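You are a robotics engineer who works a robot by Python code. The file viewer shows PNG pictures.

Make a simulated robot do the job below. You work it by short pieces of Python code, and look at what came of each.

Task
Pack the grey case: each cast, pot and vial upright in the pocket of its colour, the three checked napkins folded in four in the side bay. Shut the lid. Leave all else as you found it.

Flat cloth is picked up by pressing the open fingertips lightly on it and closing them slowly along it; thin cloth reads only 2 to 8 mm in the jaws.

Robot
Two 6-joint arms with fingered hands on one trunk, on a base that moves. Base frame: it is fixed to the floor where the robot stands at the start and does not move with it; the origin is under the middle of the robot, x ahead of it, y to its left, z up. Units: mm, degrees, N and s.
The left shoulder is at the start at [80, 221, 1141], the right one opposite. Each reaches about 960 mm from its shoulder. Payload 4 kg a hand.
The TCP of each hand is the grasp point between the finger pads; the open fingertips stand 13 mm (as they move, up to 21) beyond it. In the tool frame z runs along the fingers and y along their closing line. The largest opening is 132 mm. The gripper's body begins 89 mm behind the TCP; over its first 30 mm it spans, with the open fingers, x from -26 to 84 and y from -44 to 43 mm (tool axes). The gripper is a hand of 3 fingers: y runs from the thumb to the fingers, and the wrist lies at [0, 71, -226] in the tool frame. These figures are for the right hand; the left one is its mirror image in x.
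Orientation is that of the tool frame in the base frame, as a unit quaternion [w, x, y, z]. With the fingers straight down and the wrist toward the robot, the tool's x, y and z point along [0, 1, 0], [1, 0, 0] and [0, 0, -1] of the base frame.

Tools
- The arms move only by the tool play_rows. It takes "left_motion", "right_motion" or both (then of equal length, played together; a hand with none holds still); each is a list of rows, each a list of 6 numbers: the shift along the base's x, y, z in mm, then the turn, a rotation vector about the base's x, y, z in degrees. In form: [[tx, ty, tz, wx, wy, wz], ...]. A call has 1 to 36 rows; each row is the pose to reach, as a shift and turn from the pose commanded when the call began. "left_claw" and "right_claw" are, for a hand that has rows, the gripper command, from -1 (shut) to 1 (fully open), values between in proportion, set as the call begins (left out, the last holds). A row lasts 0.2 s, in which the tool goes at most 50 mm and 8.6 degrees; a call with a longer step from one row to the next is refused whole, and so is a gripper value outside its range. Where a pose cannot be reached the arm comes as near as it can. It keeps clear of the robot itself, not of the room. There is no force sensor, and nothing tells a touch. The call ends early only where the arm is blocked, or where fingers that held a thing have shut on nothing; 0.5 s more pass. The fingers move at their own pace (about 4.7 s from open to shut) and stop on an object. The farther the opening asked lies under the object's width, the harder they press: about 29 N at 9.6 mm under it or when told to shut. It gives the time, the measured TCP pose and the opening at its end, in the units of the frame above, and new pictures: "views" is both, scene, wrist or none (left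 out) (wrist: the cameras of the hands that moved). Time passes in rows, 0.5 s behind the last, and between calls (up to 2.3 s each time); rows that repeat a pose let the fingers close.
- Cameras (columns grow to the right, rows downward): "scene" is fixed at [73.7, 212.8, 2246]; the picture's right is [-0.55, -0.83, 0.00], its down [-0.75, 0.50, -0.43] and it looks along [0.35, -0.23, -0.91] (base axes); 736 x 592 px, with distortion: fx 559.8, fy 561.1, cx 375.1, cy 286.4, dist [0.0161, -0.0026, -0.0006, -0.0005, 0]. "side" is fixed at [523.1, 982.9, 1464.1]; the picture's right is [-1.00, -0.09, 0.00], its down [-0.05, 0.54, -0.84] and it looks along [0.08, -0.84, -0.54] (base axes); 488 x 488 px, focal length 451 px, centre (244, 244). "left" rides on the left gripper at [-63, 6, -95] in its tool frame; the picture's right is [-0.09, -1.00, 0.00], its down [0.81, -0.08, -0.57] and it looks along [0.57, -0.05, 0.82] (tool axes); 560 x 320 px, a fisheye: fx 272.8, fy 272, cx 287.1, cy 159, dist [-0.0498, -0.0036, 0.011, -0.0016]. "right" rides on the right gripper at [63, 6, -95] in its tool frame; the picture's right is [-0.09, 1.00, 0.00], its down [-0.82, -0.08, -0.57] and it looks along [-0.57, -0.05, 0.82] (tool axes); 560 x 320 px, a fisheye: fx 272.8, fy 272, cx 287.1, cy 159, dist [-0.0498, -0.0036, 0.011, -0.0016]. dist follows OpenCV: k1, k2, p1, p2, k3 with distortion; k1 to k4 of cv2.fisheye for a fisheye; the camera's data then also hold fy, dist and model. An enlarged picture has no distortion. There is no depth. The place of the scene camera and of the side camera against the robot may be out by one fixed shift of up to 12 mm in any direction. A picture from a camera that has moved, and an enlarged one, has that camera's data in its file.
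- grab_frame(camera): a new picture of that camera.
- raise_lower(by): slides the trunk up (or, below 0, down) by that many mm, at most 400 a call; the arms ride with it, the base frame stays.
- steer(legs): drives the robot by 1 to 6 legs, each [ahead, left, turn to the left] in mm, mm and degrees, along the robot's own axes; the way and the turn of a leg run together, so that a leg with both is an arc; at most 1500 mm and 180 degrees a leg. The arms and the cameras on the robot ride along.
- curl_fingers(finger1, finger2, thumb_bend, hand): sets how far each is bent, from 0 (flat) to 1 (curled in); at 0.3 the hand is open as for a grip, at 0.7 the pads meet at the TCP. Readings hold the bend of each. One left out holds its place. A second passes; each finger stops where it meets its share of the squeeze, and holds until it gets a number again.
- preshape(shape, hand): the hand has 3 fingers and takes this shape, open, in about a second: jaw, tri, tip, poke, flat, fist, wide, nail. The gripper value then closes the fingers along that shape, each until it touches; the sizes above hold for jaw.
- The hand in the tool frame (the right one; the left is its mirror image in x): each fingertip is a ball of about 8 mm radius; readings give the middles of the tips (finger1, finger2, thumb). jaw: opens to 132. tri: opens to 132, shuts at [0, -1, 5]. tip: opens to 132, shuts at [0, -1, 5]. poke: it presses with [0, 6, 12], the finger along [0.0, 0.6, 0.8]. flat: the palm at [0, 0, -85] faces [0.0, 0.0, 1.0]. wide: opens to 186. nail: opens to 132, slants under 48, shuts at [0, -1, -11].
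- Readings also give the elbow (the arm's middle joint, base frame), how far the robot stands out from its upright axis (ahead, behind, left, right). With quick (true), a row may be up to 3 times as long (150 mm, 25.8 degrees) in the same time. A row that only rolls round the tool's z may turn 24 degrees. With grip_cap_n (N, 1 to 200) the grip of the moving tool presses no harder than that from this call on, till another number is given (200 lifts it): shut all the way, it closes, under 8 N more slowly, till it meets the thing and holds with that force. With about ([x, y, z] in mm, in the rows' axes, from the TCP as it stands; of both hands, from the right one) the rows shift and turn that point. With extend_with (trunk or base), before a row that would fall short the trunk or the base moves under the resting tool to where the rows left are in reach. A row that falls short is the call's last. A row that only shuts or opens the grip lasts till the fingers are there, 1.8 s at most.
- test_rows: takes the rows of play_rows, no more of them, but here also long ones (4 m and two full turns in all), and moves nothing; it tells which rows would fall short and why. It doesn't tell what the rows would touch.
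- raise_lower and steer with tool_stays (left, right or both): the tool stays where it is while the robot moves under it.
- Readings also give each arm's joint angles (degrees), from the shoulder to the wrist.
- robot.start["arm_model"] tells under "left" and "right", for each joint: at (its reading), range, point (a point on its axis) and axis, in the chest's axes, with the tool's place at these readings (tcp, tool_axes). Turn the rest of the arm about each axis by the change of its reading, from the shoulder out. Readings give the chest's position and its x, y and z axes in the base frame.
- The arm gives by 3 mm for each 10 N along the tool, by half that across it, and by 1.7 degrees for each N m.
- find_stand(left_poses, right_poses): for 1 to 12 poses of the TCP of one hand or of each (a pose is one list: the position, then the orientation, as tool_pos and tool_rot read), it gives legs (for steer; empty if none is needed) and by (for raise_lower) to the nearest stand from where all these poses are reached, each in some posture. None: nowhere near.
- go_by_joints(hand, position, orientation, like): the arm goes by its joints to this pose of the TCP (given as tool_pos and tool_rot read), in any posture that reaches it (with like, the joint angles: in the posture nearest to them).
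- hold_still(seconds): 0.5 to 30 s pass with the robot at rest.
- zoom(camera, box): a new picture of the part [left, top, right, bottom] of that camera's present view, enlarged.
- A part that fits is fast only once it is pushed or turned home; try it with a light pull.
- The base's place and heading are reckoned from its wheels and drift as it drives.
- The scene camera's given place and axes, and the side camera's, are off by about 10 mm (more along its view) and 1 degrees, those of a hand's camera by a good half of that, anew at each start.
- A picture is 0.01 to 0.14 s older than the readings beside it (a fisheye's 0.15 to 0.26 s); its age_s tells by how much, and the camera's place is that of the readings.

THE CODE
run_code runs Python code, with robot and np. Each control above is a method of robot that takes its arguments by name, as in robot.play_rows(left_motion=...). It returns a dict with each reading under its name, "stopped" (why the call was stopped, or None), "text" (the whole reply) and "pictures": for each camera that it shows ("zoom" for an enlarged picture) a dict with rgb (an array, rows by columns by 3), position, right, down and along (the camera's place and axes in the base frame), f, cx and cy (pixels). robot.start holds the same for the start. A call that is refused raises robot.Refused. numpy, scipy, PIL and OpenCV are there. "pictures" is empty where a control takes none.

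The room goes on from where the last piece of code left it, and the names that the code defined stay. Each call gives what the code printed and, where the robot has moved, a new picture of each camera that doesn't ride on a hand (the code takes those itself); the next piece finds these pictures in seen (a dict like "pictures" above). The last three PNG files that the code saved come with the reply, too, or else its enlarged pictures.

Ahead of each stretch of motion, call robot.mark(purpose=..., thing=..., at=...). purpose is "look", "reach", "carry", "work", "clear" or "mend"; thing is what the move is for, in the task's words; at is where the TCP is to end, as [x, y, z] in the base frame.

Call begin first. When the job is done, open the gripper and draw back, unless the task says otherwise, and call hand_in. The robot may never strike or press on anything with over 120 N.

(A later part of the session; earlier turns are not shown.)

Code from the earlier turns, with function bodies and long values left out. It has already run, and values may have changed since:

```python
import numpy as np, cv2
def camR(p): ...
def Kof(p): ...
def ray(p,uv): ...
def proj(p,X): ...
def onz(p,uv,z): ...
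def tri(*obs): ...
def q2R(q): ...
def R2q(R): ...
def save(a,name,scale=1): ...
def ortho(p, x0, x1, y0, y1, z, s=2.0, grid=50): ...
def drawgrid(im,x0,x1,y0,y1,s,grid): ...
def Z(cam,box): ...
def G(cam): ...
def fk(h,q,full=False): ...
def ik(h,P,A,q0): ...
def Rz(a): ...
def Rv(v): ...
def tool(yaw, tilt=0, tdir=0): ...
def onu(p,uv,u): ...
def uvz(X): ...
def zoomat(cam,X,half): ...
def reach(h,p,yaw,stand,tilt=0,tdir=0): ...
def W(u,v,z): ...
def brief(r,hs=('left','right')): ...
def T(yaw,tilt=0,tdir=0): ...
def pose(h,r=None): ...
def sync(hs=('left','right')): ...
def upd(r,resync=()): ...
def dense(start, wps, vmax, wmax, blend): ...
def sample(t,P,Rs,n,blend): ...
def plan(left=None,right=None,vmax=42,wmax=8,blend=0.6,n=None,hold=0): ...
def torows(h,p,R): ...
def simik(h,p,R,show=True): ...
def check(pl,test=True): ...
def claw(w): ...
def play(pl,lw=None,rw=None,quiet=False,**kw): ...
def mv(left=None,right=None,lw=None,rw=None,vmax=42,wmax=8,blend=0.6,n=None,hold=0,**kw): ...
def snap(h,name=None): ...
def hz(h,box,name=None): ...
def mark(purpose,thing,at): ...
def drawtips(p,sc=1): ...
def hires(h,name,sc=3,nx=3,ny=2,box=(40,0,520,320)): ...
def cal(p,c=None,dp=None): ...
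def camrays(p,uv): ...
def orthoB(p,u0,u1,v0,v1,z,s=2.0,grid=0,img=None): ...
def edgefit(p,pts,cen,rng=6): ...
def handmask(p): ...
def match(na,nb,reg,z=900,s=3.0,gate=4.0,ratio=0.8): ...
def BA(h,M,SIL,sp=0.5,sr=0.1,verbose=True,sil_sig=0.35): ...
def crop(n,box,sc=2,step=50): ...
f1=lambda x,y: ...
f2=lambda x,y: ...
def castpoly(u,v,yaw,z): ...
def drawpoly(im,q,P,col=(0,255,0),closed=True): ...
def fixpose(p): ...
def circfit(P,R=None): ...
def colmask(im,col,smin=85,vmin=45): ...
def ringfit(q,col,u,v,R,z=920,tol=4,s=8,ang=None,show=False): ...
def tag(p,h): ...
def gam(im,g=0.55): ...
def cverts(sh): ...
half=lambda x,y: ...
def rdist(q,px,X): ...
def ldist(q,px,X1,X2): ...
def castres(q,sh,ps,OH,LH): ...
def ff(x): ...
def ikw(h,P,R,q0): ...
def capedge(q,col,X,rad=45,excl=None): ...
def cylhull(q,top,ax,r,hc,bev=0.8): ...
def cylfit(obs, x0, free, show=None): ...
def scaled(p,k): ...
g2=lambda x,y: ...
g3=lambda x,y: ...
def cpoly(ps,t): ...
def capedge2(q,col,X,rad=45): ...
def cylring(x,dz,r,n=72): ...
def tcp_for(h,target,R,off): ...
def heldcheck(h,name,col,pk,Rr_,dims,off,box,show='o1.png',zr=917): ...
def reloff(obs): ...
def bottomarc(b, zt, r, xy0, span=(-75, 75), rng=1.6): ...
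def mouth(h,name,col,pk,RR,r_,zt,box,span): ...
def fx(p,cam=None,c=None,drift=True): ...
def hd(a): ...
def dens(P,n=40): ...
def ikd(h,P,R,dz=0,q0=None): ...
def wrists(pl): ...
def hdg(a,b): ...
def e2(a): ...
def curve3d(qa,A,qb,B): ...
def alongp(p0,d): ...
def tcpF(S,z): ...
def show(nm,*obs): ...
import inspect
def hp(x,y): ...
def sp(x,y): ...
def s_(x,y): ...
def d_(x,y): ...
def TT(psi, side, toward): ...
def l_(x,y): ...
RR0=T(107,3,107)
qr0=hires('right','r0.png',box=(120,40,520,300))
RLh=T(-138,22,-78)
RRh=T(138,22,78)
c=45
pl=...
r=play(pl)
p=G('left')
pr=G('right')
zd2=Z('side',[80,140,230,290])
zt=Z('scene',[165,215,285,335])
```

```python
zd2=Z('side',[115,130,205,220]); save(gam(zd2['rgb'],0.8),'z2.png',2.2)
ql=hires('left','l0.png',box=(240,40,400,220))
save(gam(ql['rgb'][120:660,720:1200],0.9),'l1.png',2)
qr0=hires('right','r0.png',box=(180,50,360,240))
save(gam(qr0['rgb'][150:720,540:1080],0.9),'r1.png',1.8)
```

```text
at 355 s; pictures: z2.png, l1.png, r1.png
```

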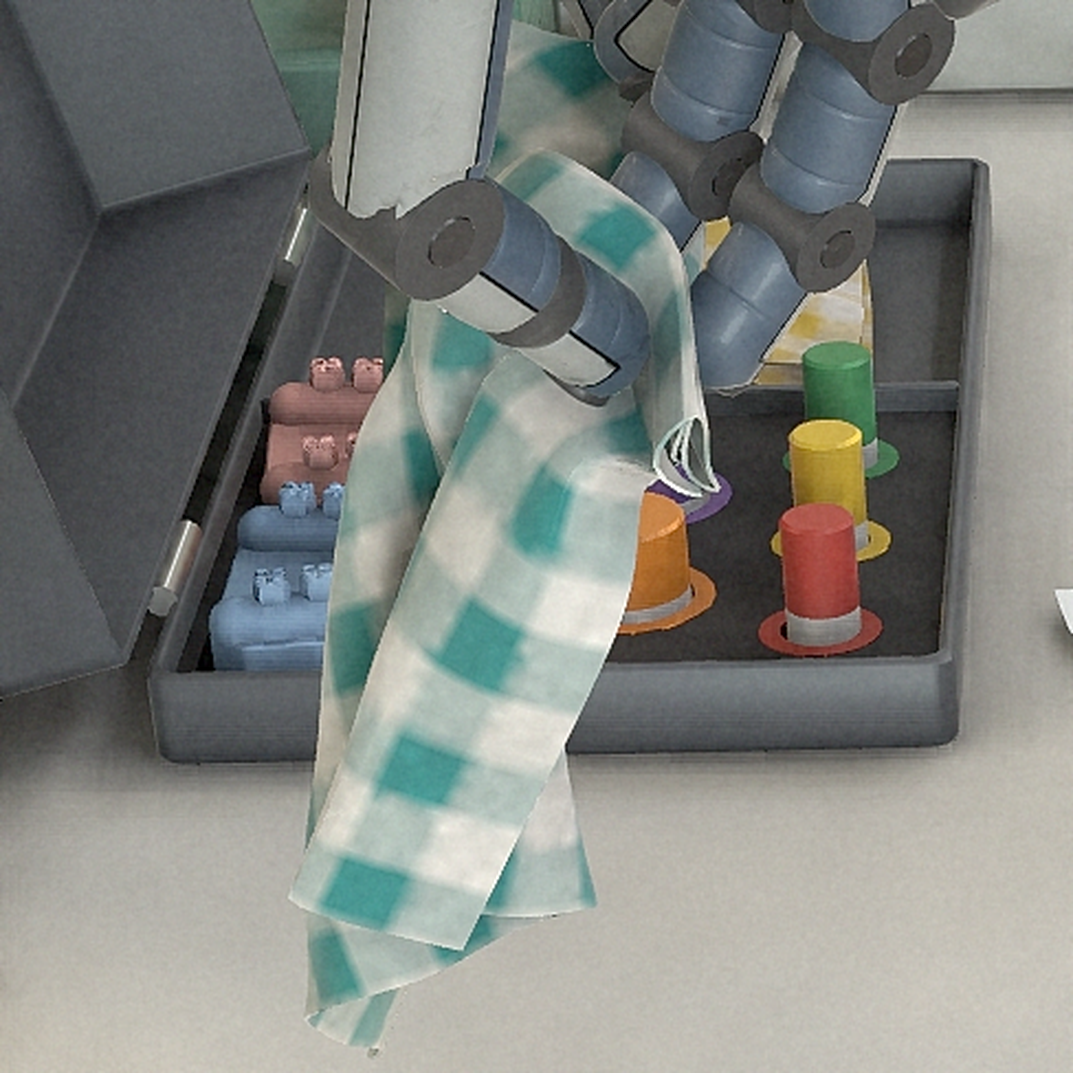

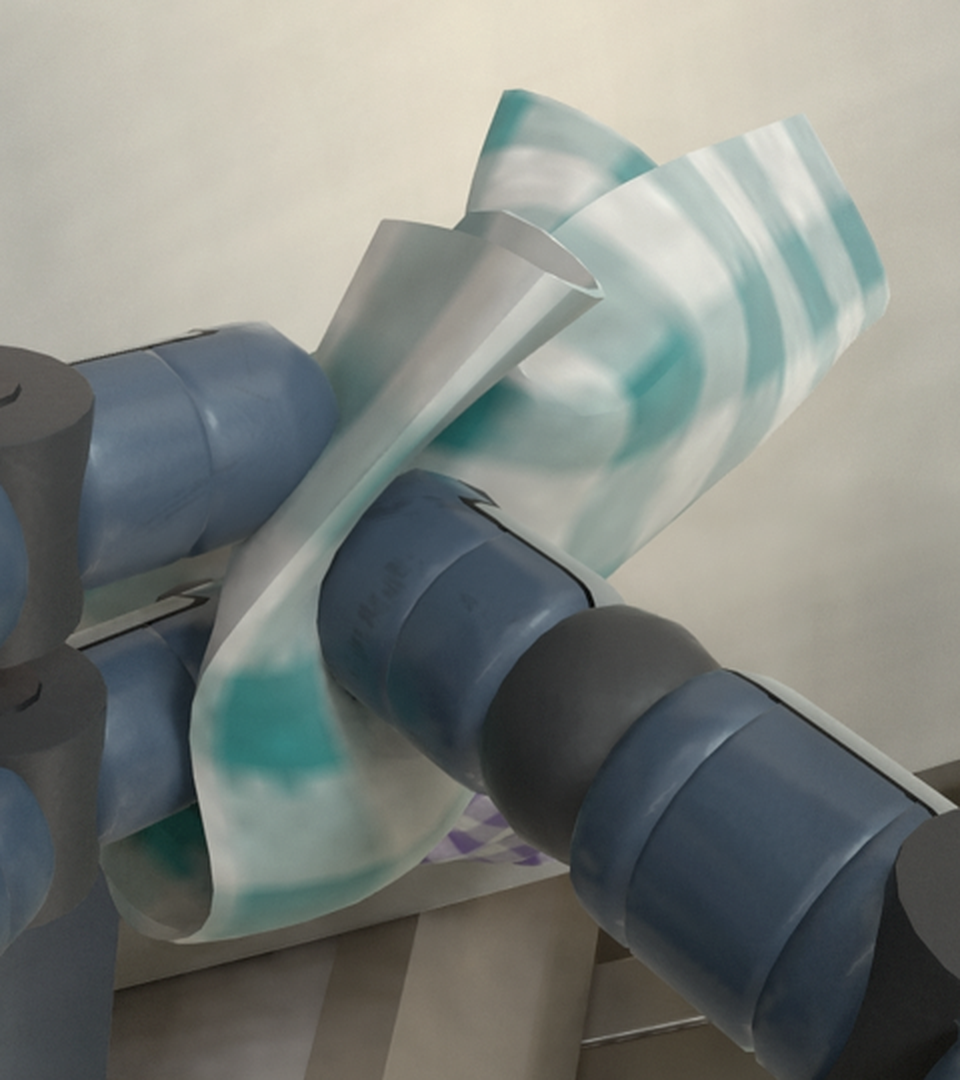

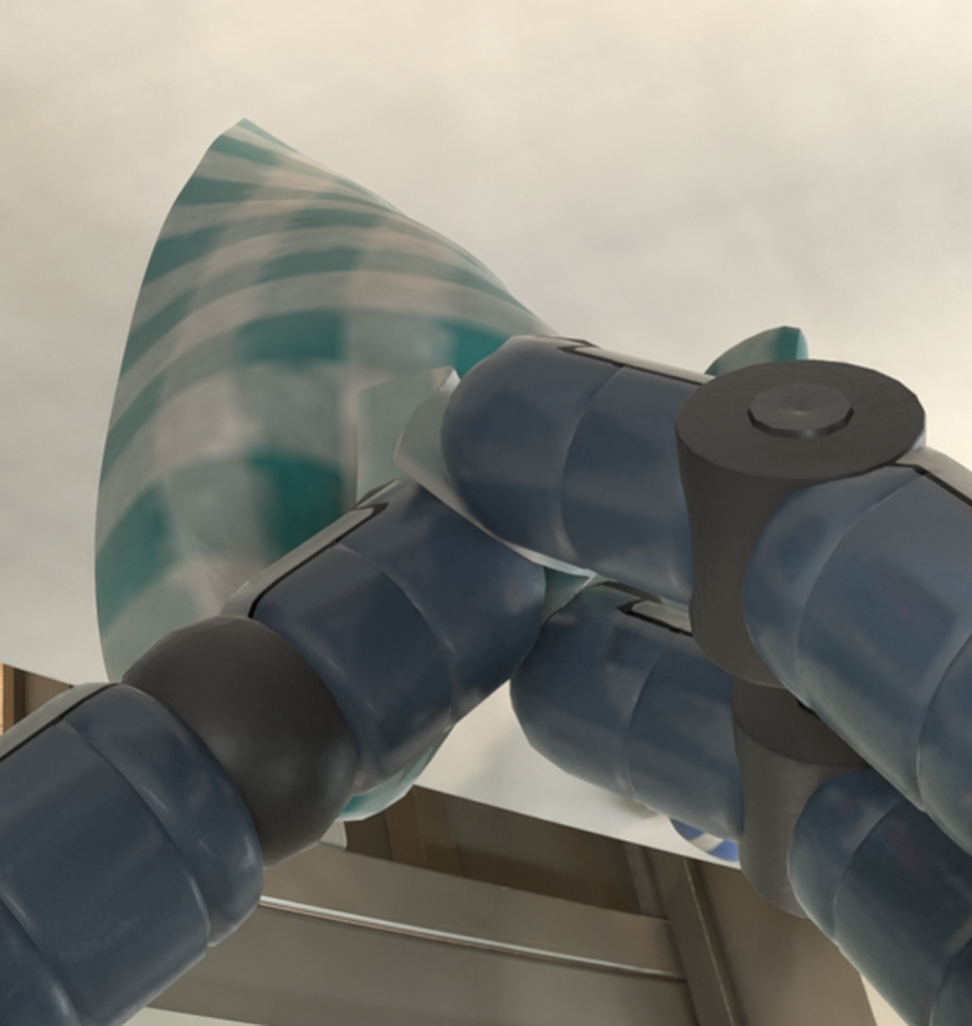

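```python
mark('mend','teal checked napkin',W(775,-25,1235))
RR1=T(140,22,60)
pl=plan(left=[(W(760,c+62,1170),RLh)],right=[(W(768,-20,1200),RRh,12)],n=4)
check(pl)
pl2=None
r=play(pl,lw=40)
pl=plan(left=[(W(750,170,1175),T(-140,24,-70),25),(W(720,215,1120),T(-140,30,-70),30)],right=[(W(775,-25,1235),RR1,20)])
check(pl); print(wrists(pl))
r=play(pl); print(r['right_fingertips'])
r=robot.hold_still(seconds=0.8); upd(r)
p=G('left'); pr=G('right'); save(gam(np.vstack([p['rgb'],pr['rgb']]),0.8),'lr.png',1.7)
zd2=Z('side',[70,90,230,250]); save(gam(zd2['rgb'],0.8),'z2.png',2)
zt=Z('scene',[165,185,305,325]); save(gam(zt['rgb'],0.8),'z1.png',1.4)
```

```text
left rows 4 maxerr 0 at 1 min [ -13.   28.    0.  113.  -14. -109. -128.] max [ -13.   28.    0.  113.  -14. -109. -128.] end [ -13.   28.    0.  113.  -14. -109. -128.]
right rows 4 maxerr 0 at 0 min [ -18.   30.    0.  110.  -18. -113. -125.] max [ -17.   33.    0.  111.  -18. -110. -124.] end [ -17.   33.    0.  110.  -18. -113. -125.]
every row is in reach
left fingertips at the last pose, as now bent (base frame): [[718.0, 228.0, 1164.0], [738.0, 215.0, 1170.0], [737.0, 233.0, 1165.0]]
right fingertips at the last pose, as now bent (base frame): [[753.0, 97.0, 1193.0], [764.0, 117.0, 1201.0], [769.0, 100.0, 1197.0]]
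t 356.1 stopped None base [157.4, 41.5, 9.9] chest z 1463.2
  left uvz [ 759.4  106.3 1170.4] yaw -139.6 tilt 21.9 w 40.2 q [ -13.   28.    0.  114.  -15. -110. -128.]
  right uvz [ 767.9  -20.9 1200. ] yaw 139.6 tilt 22.2 w 1.6 q [ -17.   33.    0.  111.  -18. -113. -125.]
  off cmd left [-0.6 -0.7  0.4] 0.28 deg
  off cmd right [-0.1 -0.9  0. ] 0.34 deg
left rows 6 maxerr 0 at 4 min [ -10.   13.    0.  116.  -13. -109. -135.] max [   5.   27.    0.  124.    2.  -97. -130.] end [   5.   13.    0.  124.    2.  -97. -135.]
right rows 6 maxerr 0 at 1 min [ -19.   33.    0.  111.  -23. -112. -128.] max [ -18.   35.    0.  114.  -19. -111. -126.] end [ -19.   35.    0.  114.  -23. -111. -128.]
every row is in reach
left fingertips at the last pose, as now bent (base frame): [[648.0, 313.0, 1115.0], [665.0, 299.0, 1127.0], [695.0, 348.0, 1112.0]]
right fingertips at the last pose, as now bent (base frame): [[762.0, 93.0, 1227.0], [772.0, 113.0, 1236.0], [777.0, 97.0, 1233.0]]
[228. 250. 274. 300. 328. 357.]
t 358.5 stopped None base [157.4, 41.5, 9.9] chest z 1463.2
  left uvz [ 719.5  214.6 1120.6] yaw -142.5 tilt 30.0 w 40.2 q [   5.   13.    0.  124.    2.  -98. -135.]
  right uvz [ 775.1  -25.5 1235.3] yaw 140.4 tilt 22.2 w 1.6 q [ -18.   34.    0.  115.  -23. -111. -128.]
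  off cmd left [-0.5 -0.4  0.6] 0.09 deg
  off cmd right [ 0.1 -0.5  0.3] 0.41 deg
[[12.3, 2.7, 3.2], [-11.9, 5.0, 4.6], [0.1, -9.5, 2.9]]
at 362 s; pictures: scene, side, lr.png, z2.png, z1.png
```

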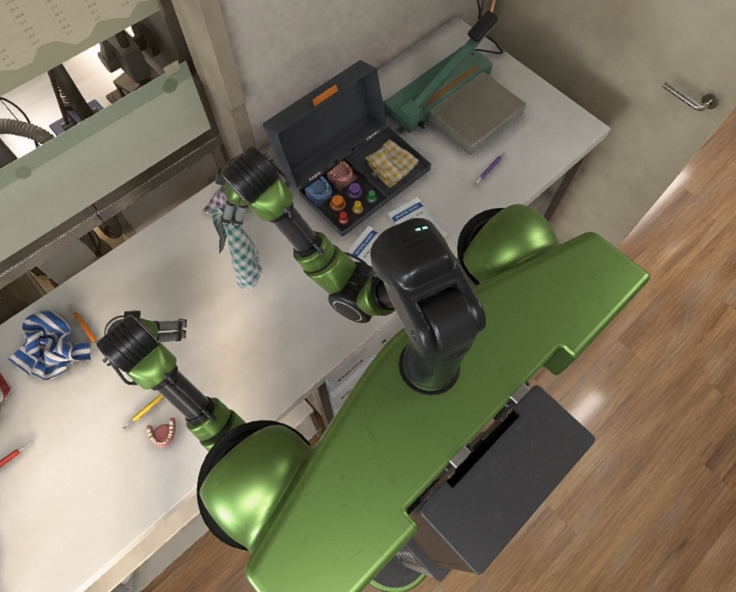

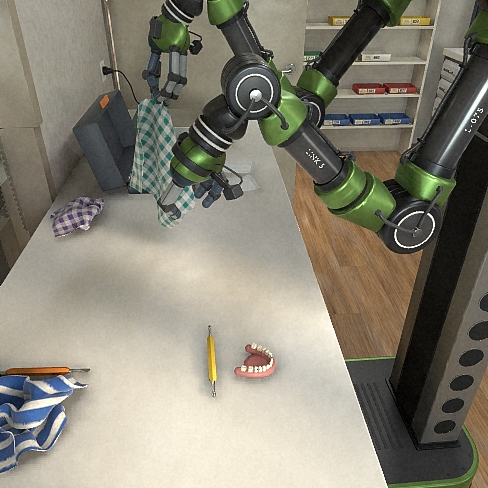

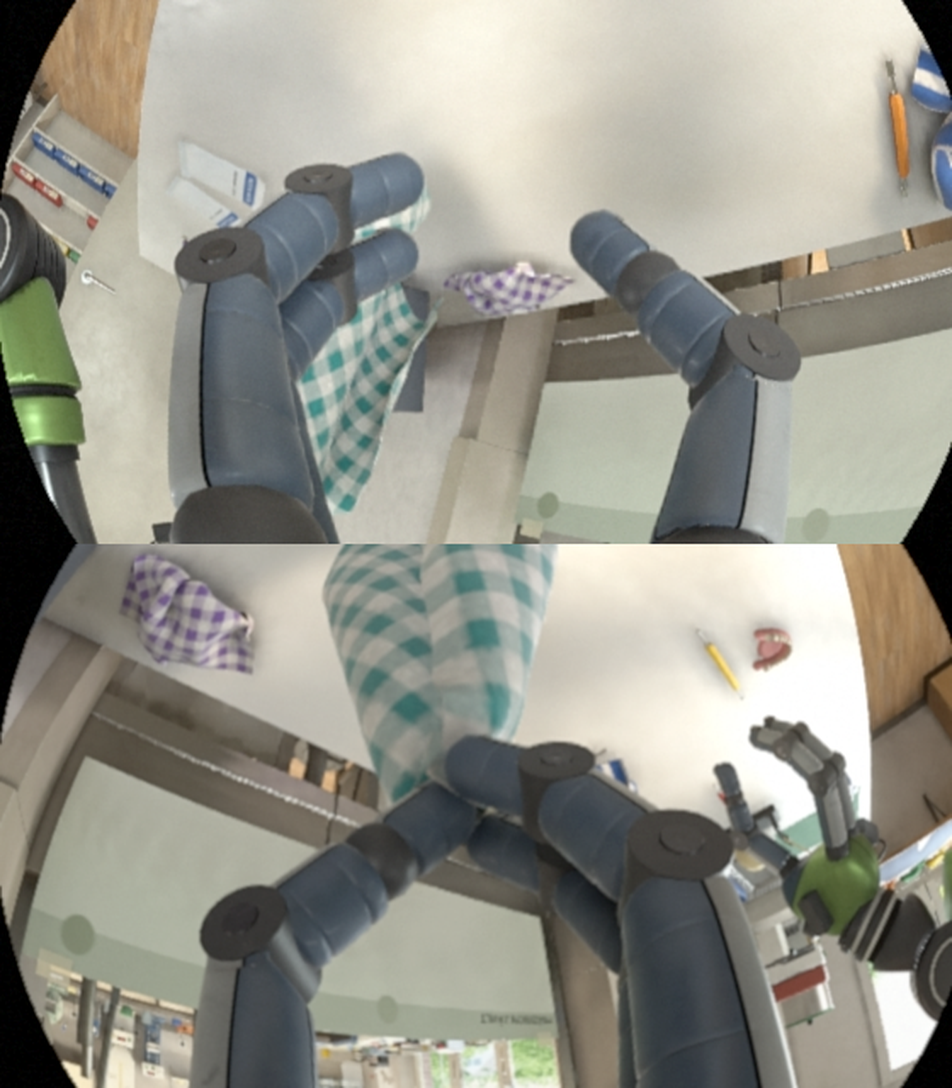

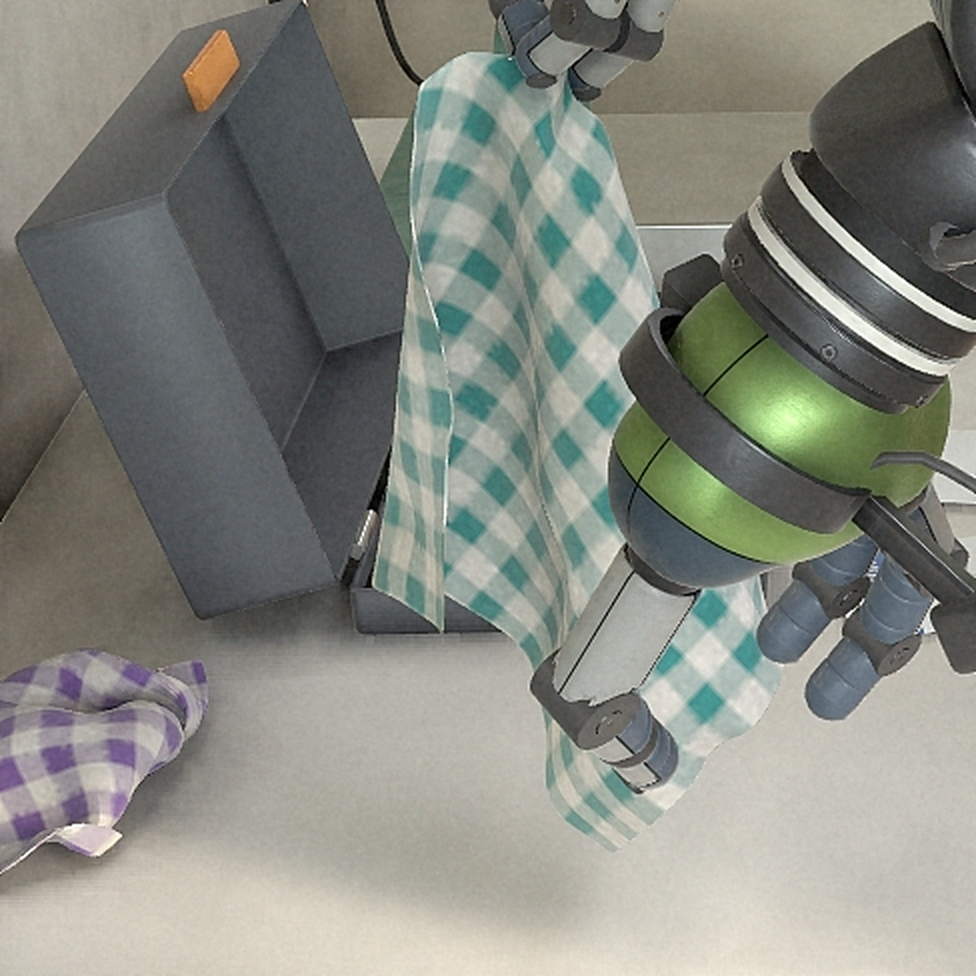

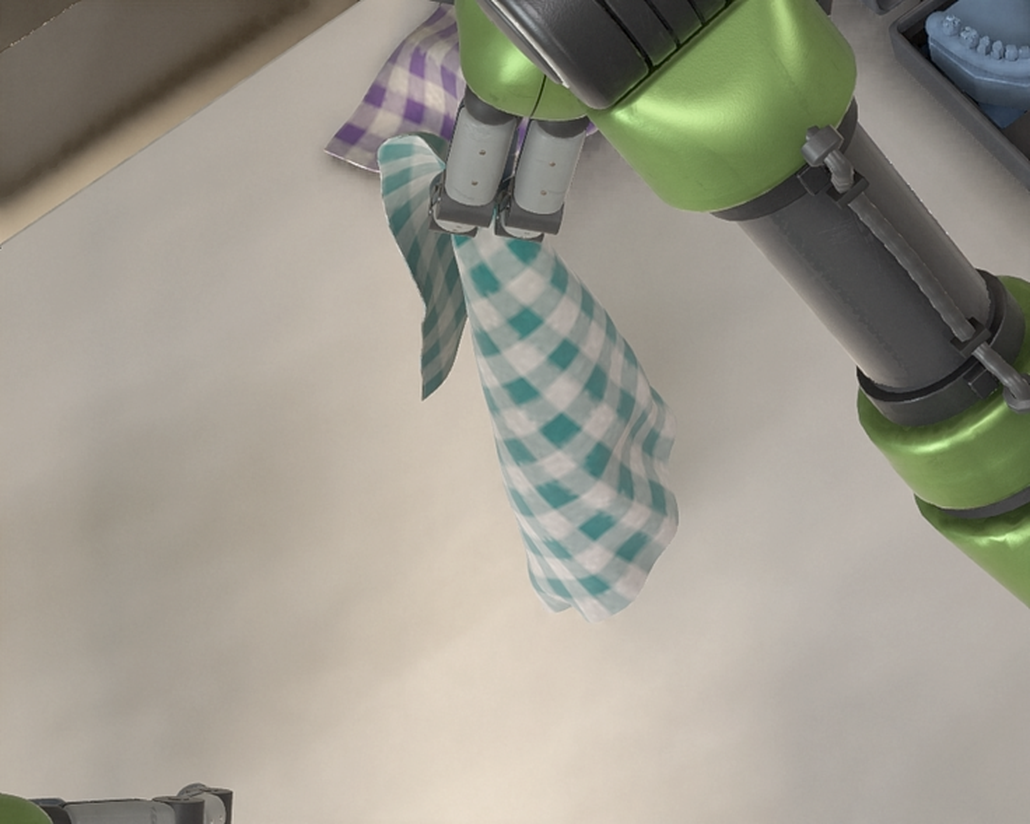

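```python
zt=Z('scene',[205,225,285,295]); save(gam(zt['rgb'],0.8),'z1.png',1.5)
ql=hires('left','l0.png',box=(120,70,320,320))
save(gam(ql['rgb'][210:960,360:960],0.9),'l1.png',1.4)
qr0=hires('right','r0.png',box=(140,0,400,170))
save(gam(qr0['rgb'][0:510,420:1200],0.9),'r1.png',1.3)
```

```text
at 364 s; pictures: z1.png, l1.png, r1.png
```

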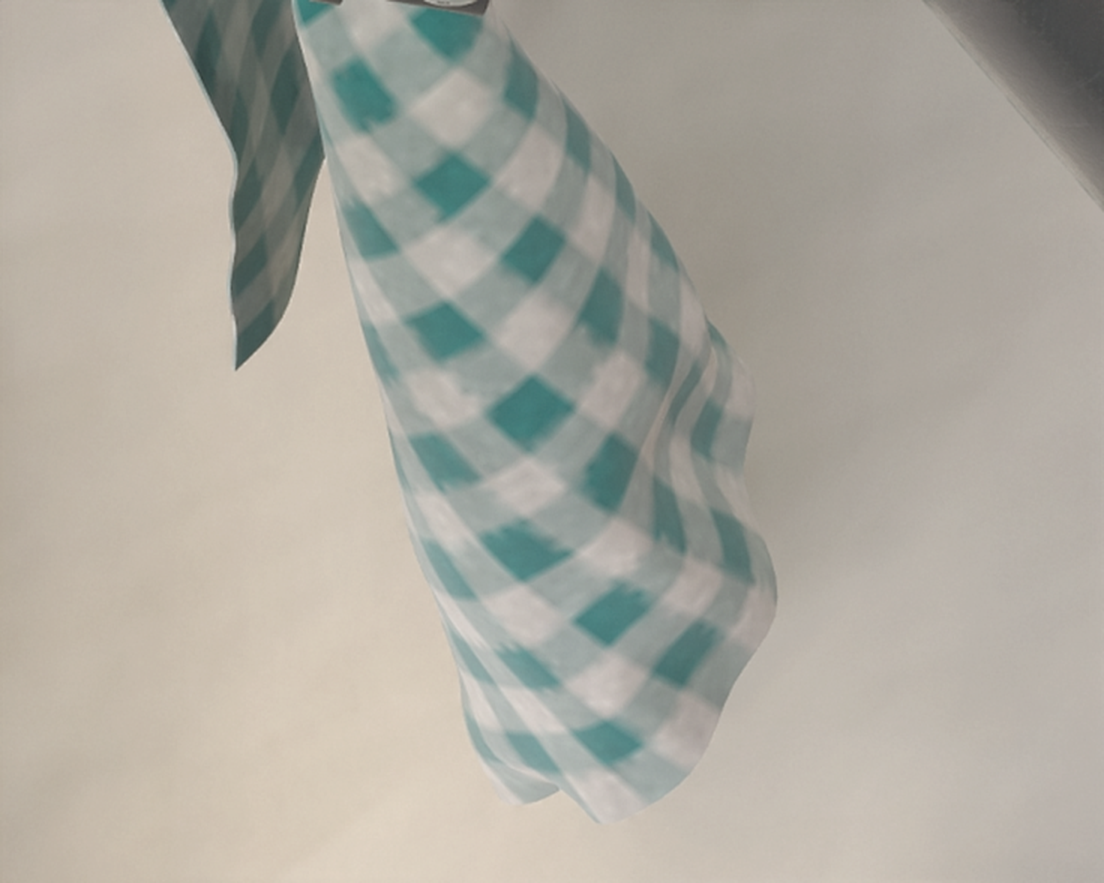

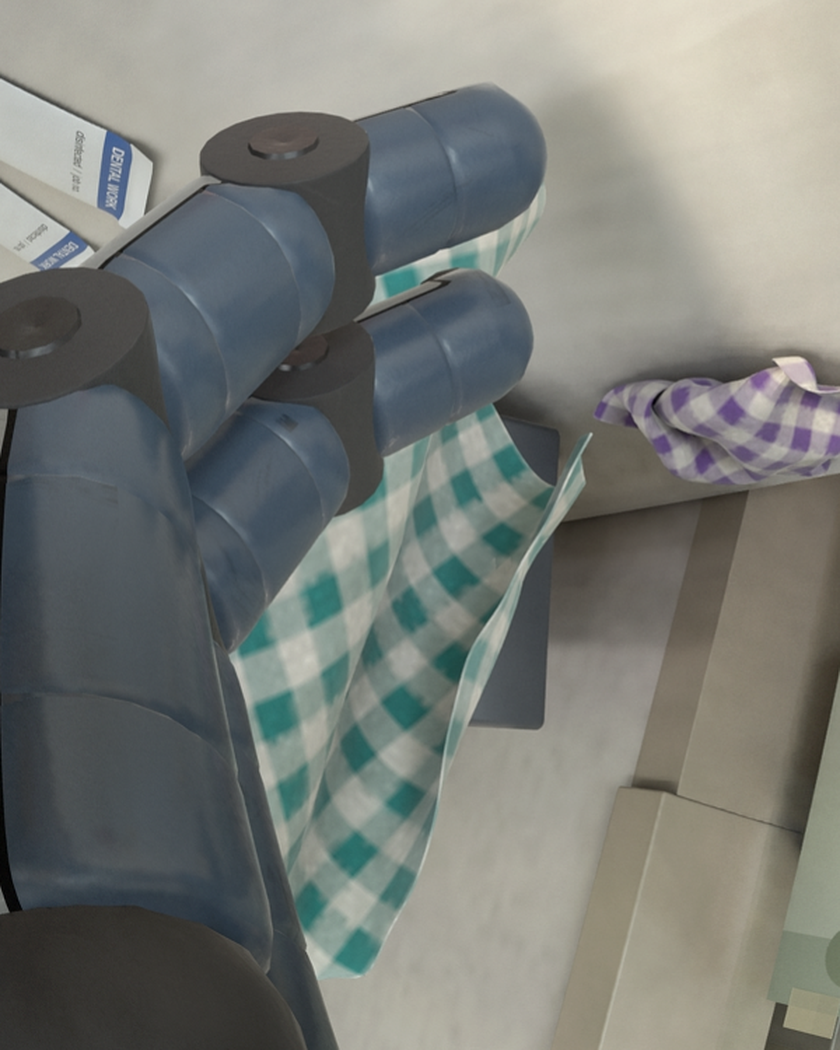

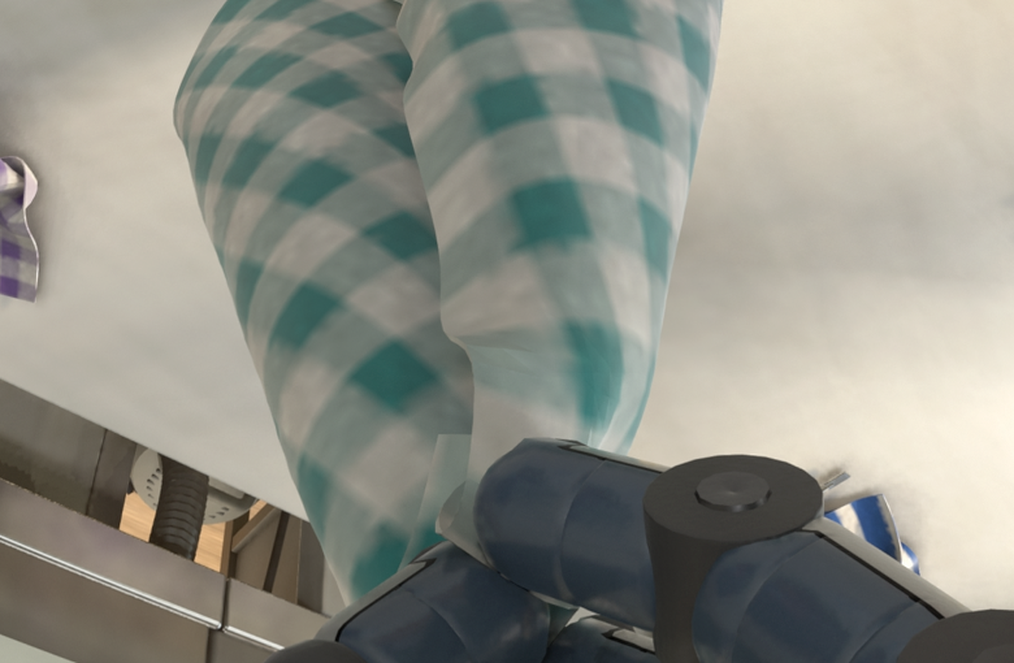

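```python
zt=Z('scene',[195,195,275,275]); save(gam(zt['rgb'],0.7),'z1.png',1.5)
zd2=Z('side',[100,90,220,210]); save(gam(zd2['rgb'],0.8),'z2.png',2)
ql=hires('left','l0.png',box=(160,140,320,320))
save(gam(ql['rgb'][420:960,480:960],0.9),'l1.png',2)
```

```text
at 364 s; pictures: z1.png, z2.png, l1.png
```

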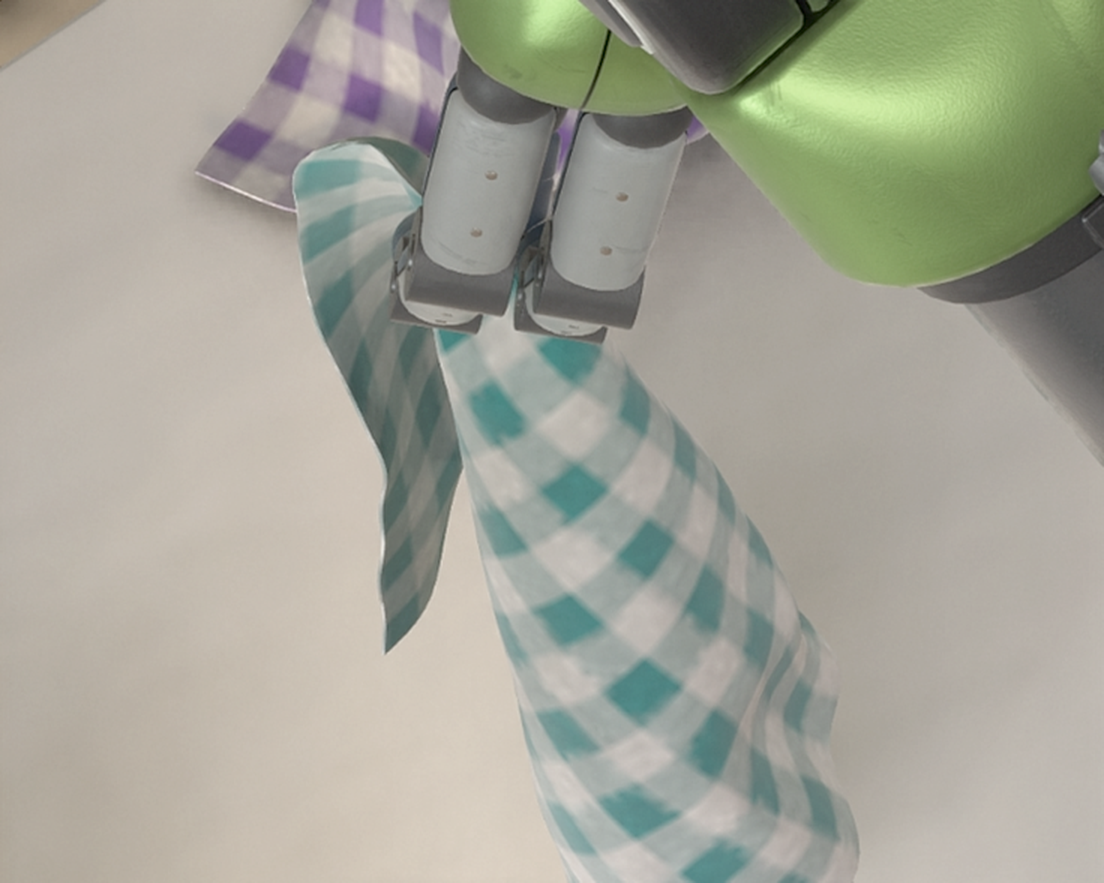

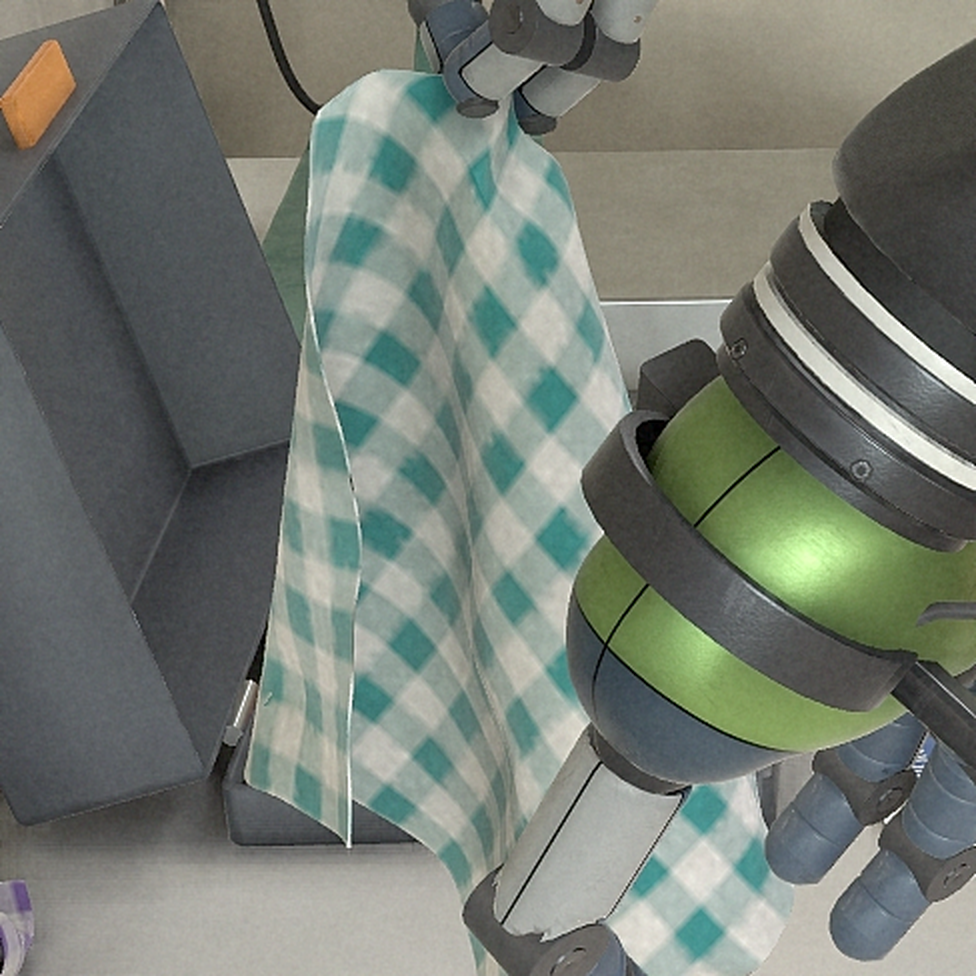

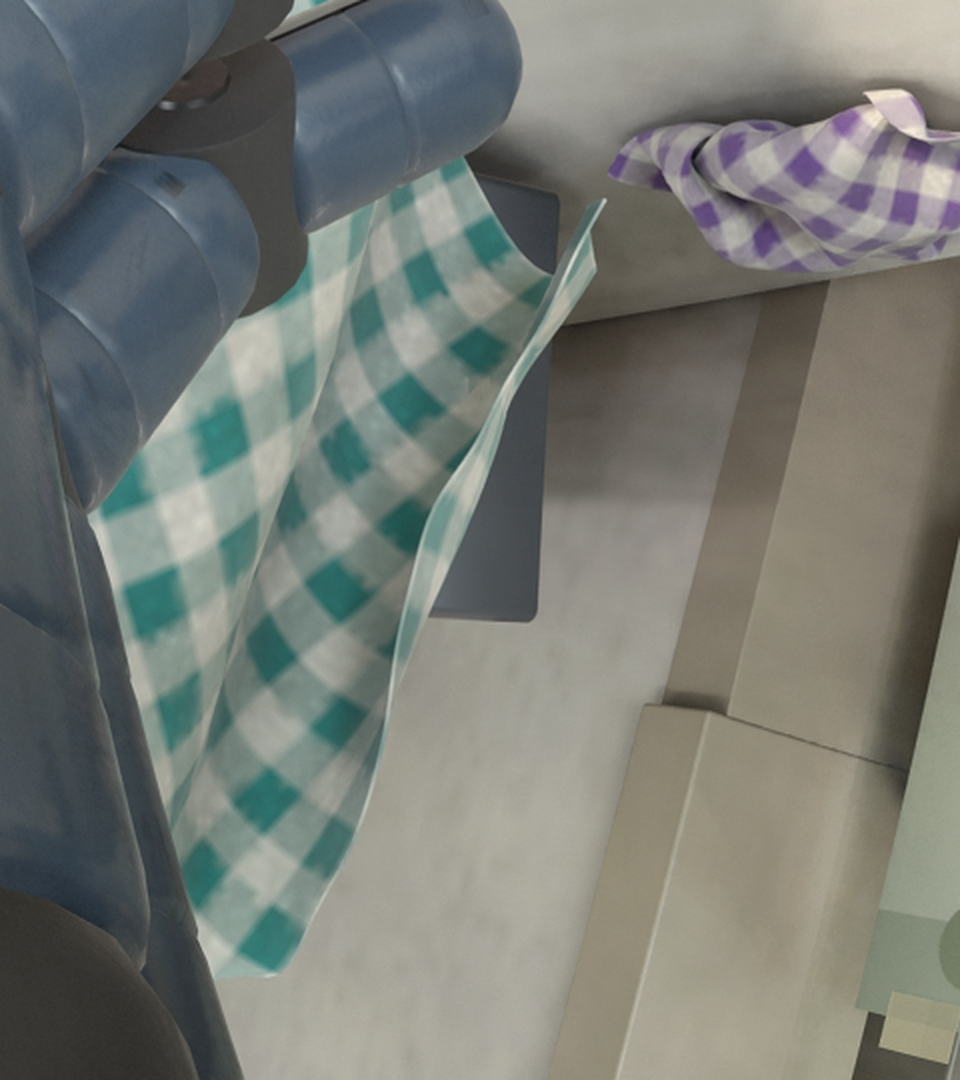

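```python
qs=fx(zt,'scene'); qd2=fx(zd2,'side'); qlc=cal(ql)
def l_(x,y): return (x/2+480,y/2+420)
X=tri((qs,s_(386,654)),(qd2,d_(349,848)),(qlc,l_(606,199))); print('T3',uvz(X[0]),np.round(X[1],1))
X=tri((qd2,d_(349,848)),(qlc,l_(606,199))); print('T3',uvz(X[0]),np.round(X[1],1))
X=tri((qs,s_(386,654)),(qlc,l_(606,199))); print('T3',uvz(X[0]),np.round(X[1],1))
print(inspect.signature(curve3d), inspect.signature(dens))
def match(q1,pts1,q2,curve2):
    c=np.array(curve2,float); cc=np.vstack([np.linspace(c[i],c[i+1],20) for i in range(len(c)-1)])
    out=[]
    for a in pts1:
        best=min(((tri((q1,a),(q2,tuple(b))),b) for b in cc),key=lambda t:sum(t[0][1]))
        out.append(uvz(best[0][0])); print(np.round(out[-1],1),np.round(best[0][1],1))
    return np.array(out)
print('G')
Gs=[s_(*a) for a in [(386,654),(380,585),(386,470),(350,400),(310,310),(297,190)]]
Gd=[d_(*a) for a in [(349,848),(351,700),(360,560),(345,440),(308,300),(312,125)]]
Gl=[l_(*a) for a in [(606,199),(560,305),(510,385),(465,460),(430,520),(400,650),(380,770),(340,870),(280,972)]]
Gc=match(qd2,Gd,qlc,Gl)
print('H')
Hd=[d_(*a) for a in [(349,848),(320,825),(285,803),(250,785)]]
Hs=[s_(*a) for a in [(386,654),(410,630),(430,598),(445,540),(460,470)]]
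Hc=match(qd2,Hd,qs,Hs)
Hd2=[d_(*a) for a in [(355,803),(400,830),(440,862),(462,905)]]
Hl=[l_(*a) for a in [(560,280),(549,275),(520,252),(490,210),(465,158)]]
Hc2=match(qd2,Hd2,qlc,Hl)
```

```text
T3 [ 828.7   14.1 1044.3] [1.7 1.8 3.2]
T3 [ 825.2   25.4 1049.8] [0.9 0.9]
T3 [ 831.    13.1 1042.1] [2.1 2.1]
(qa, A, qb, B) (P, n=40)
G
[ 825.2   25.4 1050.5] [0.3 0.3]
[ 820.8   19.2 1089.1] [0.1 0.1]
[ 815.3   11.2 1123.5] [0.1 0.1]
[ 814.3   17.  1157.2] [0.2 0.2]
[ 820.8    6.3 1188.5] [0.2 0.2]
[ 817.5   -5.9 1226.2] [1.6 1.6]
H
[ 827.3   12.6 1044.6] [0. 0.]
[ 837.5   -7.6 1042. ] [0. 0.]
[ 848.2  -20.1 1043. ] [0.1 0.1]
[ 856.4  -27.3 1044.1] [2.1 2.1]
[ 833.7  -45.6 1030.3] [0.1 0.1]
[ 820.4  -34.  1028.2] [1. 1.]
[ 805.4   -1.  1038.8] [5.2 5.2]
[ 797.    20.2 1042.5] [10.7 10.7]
at 364 s; pictures: none, as the robot has not moved
```

```python
RG=T(-152,70,-62)
PG=W(838,-6,1064)
zax=RG[:,2]
pl=plan(left=[(PG-zax*130+np.array([0,0,-5]),T(-150,55,-64),35),(PG-zax*65,RG,22)])
check(pl); print(uvz(PG-zax*65), uvz(PG+RG@np.array([0,71,-226.])))
print(ikd('left',PG,RG))
for P,R in [(W(830,110,1165),T(-178,10,90)),(W(640,110,1030),T(-178,10,90)),(W(830,110,918),T(-178,5,90))]: print(ikd('left',P,R,q0=ikd('left',PG,RG)[0]))
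for P,R in [(W(830,-90,1165),T(178,0,90)),(W(640,-90,1030),T(178,0,90)),(W(810,-90,918),T(178,0,90))]: print(ikd('right',P,R))
print([(j['range']) for j in robot.start['arm_model']['left']['joints']] if 'joints' in robot.start['arm_model']['left'] else robot.start['arm_model']['left'])
```

```text
left rows 7 maxerr 0 at 6 min [  -6.    5.    0.  104.    6.  -89. -132.] max [   4.   11.    0.  122.   25.  -37. -127.] end [  -6.    5.    0.  104.   25.  -37. -127.]
every row is in reach
left fingertips at the last pose, as now bent (base frame): [[768.0, 161.0, 1074.0], [772.0, 154.0, 1096.0], [815.0, 193.0, 1085.0]]
[ 809.3   47.9 1086.2] [ 675.6  148.2 1141.3]
(array([ -12.5,    9.5,    0. ,   93.8,   16.3,  -29.6, -119.7]), 5.720246449237944e-10)
(array([ -19. ,   37.8,    0. ,   93.4,  -20.6,  -94.1, -171.7]), 1.9217517824187093e-12)
(array([ -28.3,    3.8,    0. ,  120.4,  -25.9,  -90.6, -162.1]), 7.945638749083486e-12)
(array([ -17. ,   24.9,    0. ,   72. ,  -17.9,  -60.3, -159.7]), 6.954603170309144e-13)
(array([ -12.1,   35.8,    0. ,   98.2,   -9.4,  -94.7, -169.4]), 6.269404878642969e-11)
(array([ -19.1,    0.2,    0. ,  125.2,  -13.8,  -87.5, -162.4]), 2.57135828203957e-09)
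(array([ -12.6,   19.3,    0. ,   80.7,  -11. ,  -61.4, -162.9]), 6.136666838457197e-13)
{'at': [33.32, -21.98, 0.0, 132.38, -29.35, -115.1, -37.66], 'range': [[-107.0, 107.0], [-66.0, 124.0], [0.0, 0.0], [2.0, 147.0], [-164.0, 164.0], [-115.0, 115.0], [-172.0, 172.0]], 'point': [[77.7, 220.6, 103.9], [77.9, 220.6, 0.3], [42.9, 197.5, -104.1], [-9.3, 162.9, -361.8], [87.5, 226.5, -359.0], [269.5, 346.3, -277.6], [245.4, 367.5, -339.7]], 'axis': [[-0.0018, -0.0002, 1.0], [0.5494, -0.8356, 0.0009], [0.0, 0.0, 0.0], [0.5494, -0.8356, 0.0009], [-0.7825, -0.5148, -0.3502], [0.6225, -0.6344, -0.4583], [0.3444, -0.3038, 0.8883]], 'slides': [False, False, False, False, False, False, False], 'tcp': [279.4, 428.5, -499.0], 'tool_axes': [[-0.0634, 0.9365, 0.3449], [0.9389, -0.0611, 0.3387], [0.3382, 0.3453, -0.8754]]}
at 364 s; pictures: scene, side
```

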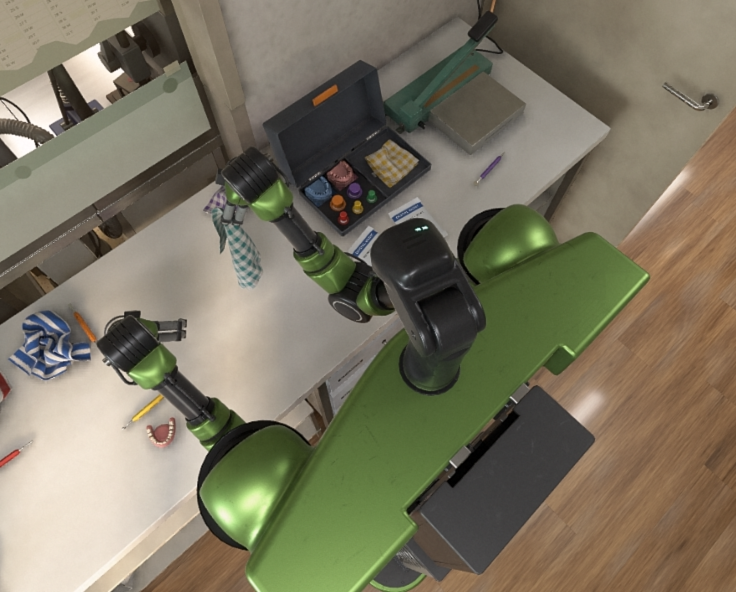

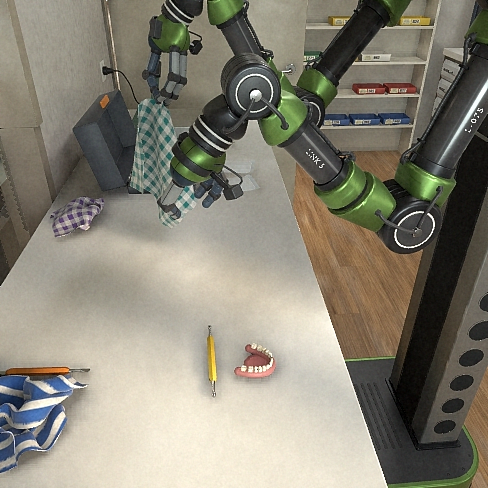

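```python
for nm,a,b in [('sq',(575,490),(556,395)),('sq',(565,618),(568,540)),('sq',(498,412),(490,320)),('sq',(503,530),(500,460)),('sq',(572,355),(538,250)),('sq',(560,728),(566,675))]:
    X=tri((qs,s_(*a)),(qd2,d_(*b))); print(nm,uvz(X[0]),np.round(X[1],1))
for a in [(480,530),(500,620),(525,720),(545,810),(570,880)]:
    print(a,[np.round(uvz(onz(qs,s_(*a),z)))[:2] for z in (1100,1064,1030)])
RG=T(-152,76,-62)
for t in [(0,24,5),(0,45,-25),(0,60,-55),(0,-24,4),(0,-55,-35)]: print(t,uvz(PG+RG@np.array(t,float)))
```

```text
sq [ 765.8  -20.8 1154. ] [0.1 0.1]
sq [ 764.4   -7.7 1119.7] [0.5 0.5]
sq [ 779.2  -16.6 1174.7] [0.9 0.9]
sq [ 778.5   -7.4 1140.9] [1.8 1.8]
sq [ 768.7  -32.1 1188.5] [1.1 1.1]
sq [ 765.8    2.6 1085.9] [2.2 2.2]
(480, 530) [array([804., -11.]), array([826., -17.]), array([847., -23.])]
(500, 620) [array([784.,  -1.]), array([806.,  -7.]), array([826., -13.])]
(525, 720) [array([762.,  10.]), array([782.,   4.]), array([802.,  -2.])]
(545, 810) [array([742.,  19.]), array([762.,  14.]), array([781.,   9.])]
(570, 880) [array([726.,  25.]), array([745.,  20.]), array([764.,  15.])]
(0, 24, 5) [ 819.1  -21.6 1062.8]
(0, 45, -25) [ 786.9   -5.7 1070. ]
(0, 60, -55) [ 760.    13.  1077.3]
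(0, -24, 4) [ 861.     1.8 1063. ]
(0, -55, -35) [ 870.6   49.8 1072.5]
at 364 s; pictures: none, as the robot has not moved
```

```python
RG=T(-173,76,-83)
PG=W(834,-7,1064); zax=RG[:,2]
for t in [(0,26,5),(0,47,-25),(0,62,-55),(0,-26,4)]: print(t,uvz(PG+RG@np.array(t,float)))
print(ikd('left',PG,RG))
pl=plan(left=[(PG-zax*135+np.array([0,0,-5]),T(-165,58,-78),35),(PG-zax*62,RG,22)])
ok=check(pl)
```

```text
(0, 26, 5) [ 808.8  -15.  1062.8]
(0, 47, -25) [ 784.4   11.3 1070. ]
(0, 62, -55) [ 766.    38.4 1077.3]
(0, -26, 4) [ 860.3   -7.7 1063. ]
(array([  -4.9,   17.7,    0. ,   78.9,   65.6,  -41.4, -166.2]), 2.250633730287996e-13)
left rows 8 maxerr 0 at 2 min [   2.   12.    0.   83.   10.  -90. -166.] max [   6.   16.    0.  120.   67.  -49. -135.] end [   2.   16.    0.   83.   67.  -49. -166.]
every row is in reach
left fingertips at the last pose, as now bent (base frame): [[780.0, 176.0, 1067.0], [780.0, 170.0, 1090.0], [835.0, 190.0, 1079.0]]
at 364 s; pictures: scene, side
```

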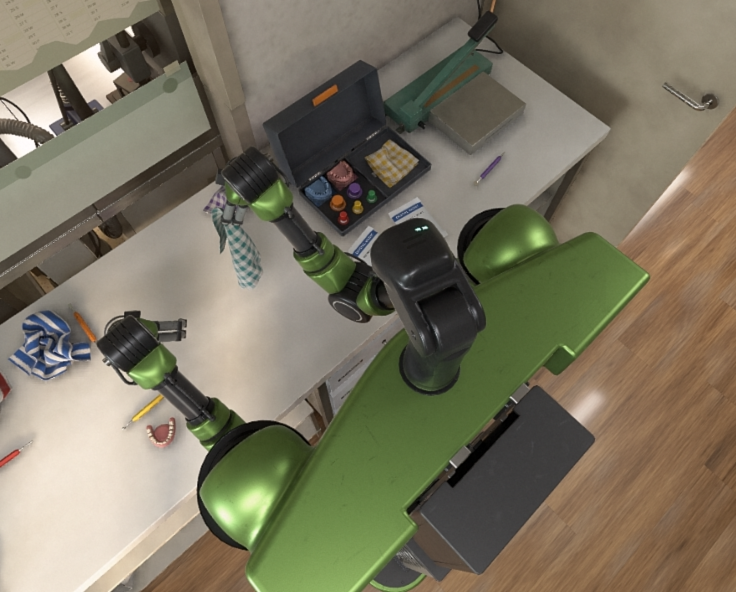

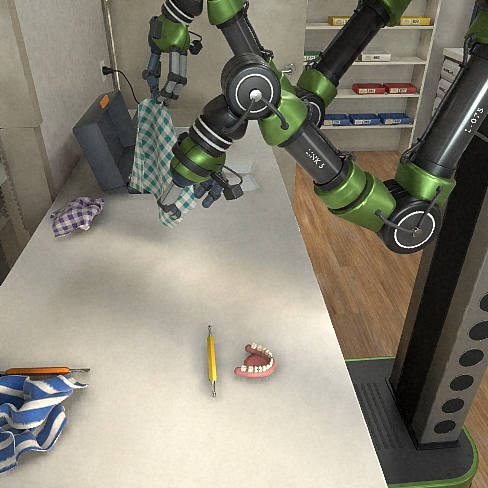

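```python
mark('reach','teal checked napkin',PG)
r=play(pl,lw=30)
ql=hires('left','l0.png',box=(120,0,440,300))
save(gam(ql['rgb'][0:900,360:1320],0.8),'l1.png',1.1)
zt=Z('scene',[185,205,285,305]); save(gam(zt['rgb'],0.7),'z1.png',1.5)
```

```text
t 366.4 stopped None base [157.4, 41.5, 9.9] chest z 1463.2
  left uvz [ 825.8   52.6 1079.4] yaw -173.0 tilt 76.0 w 30.6 q [   2.   16.    0.   84.   66.  -49. -166.]
  off cmd left [-0.8 -0.1  0.4] 0.05 deg
at 366 s; pictures: scene, side, l1.png, z1.png
```

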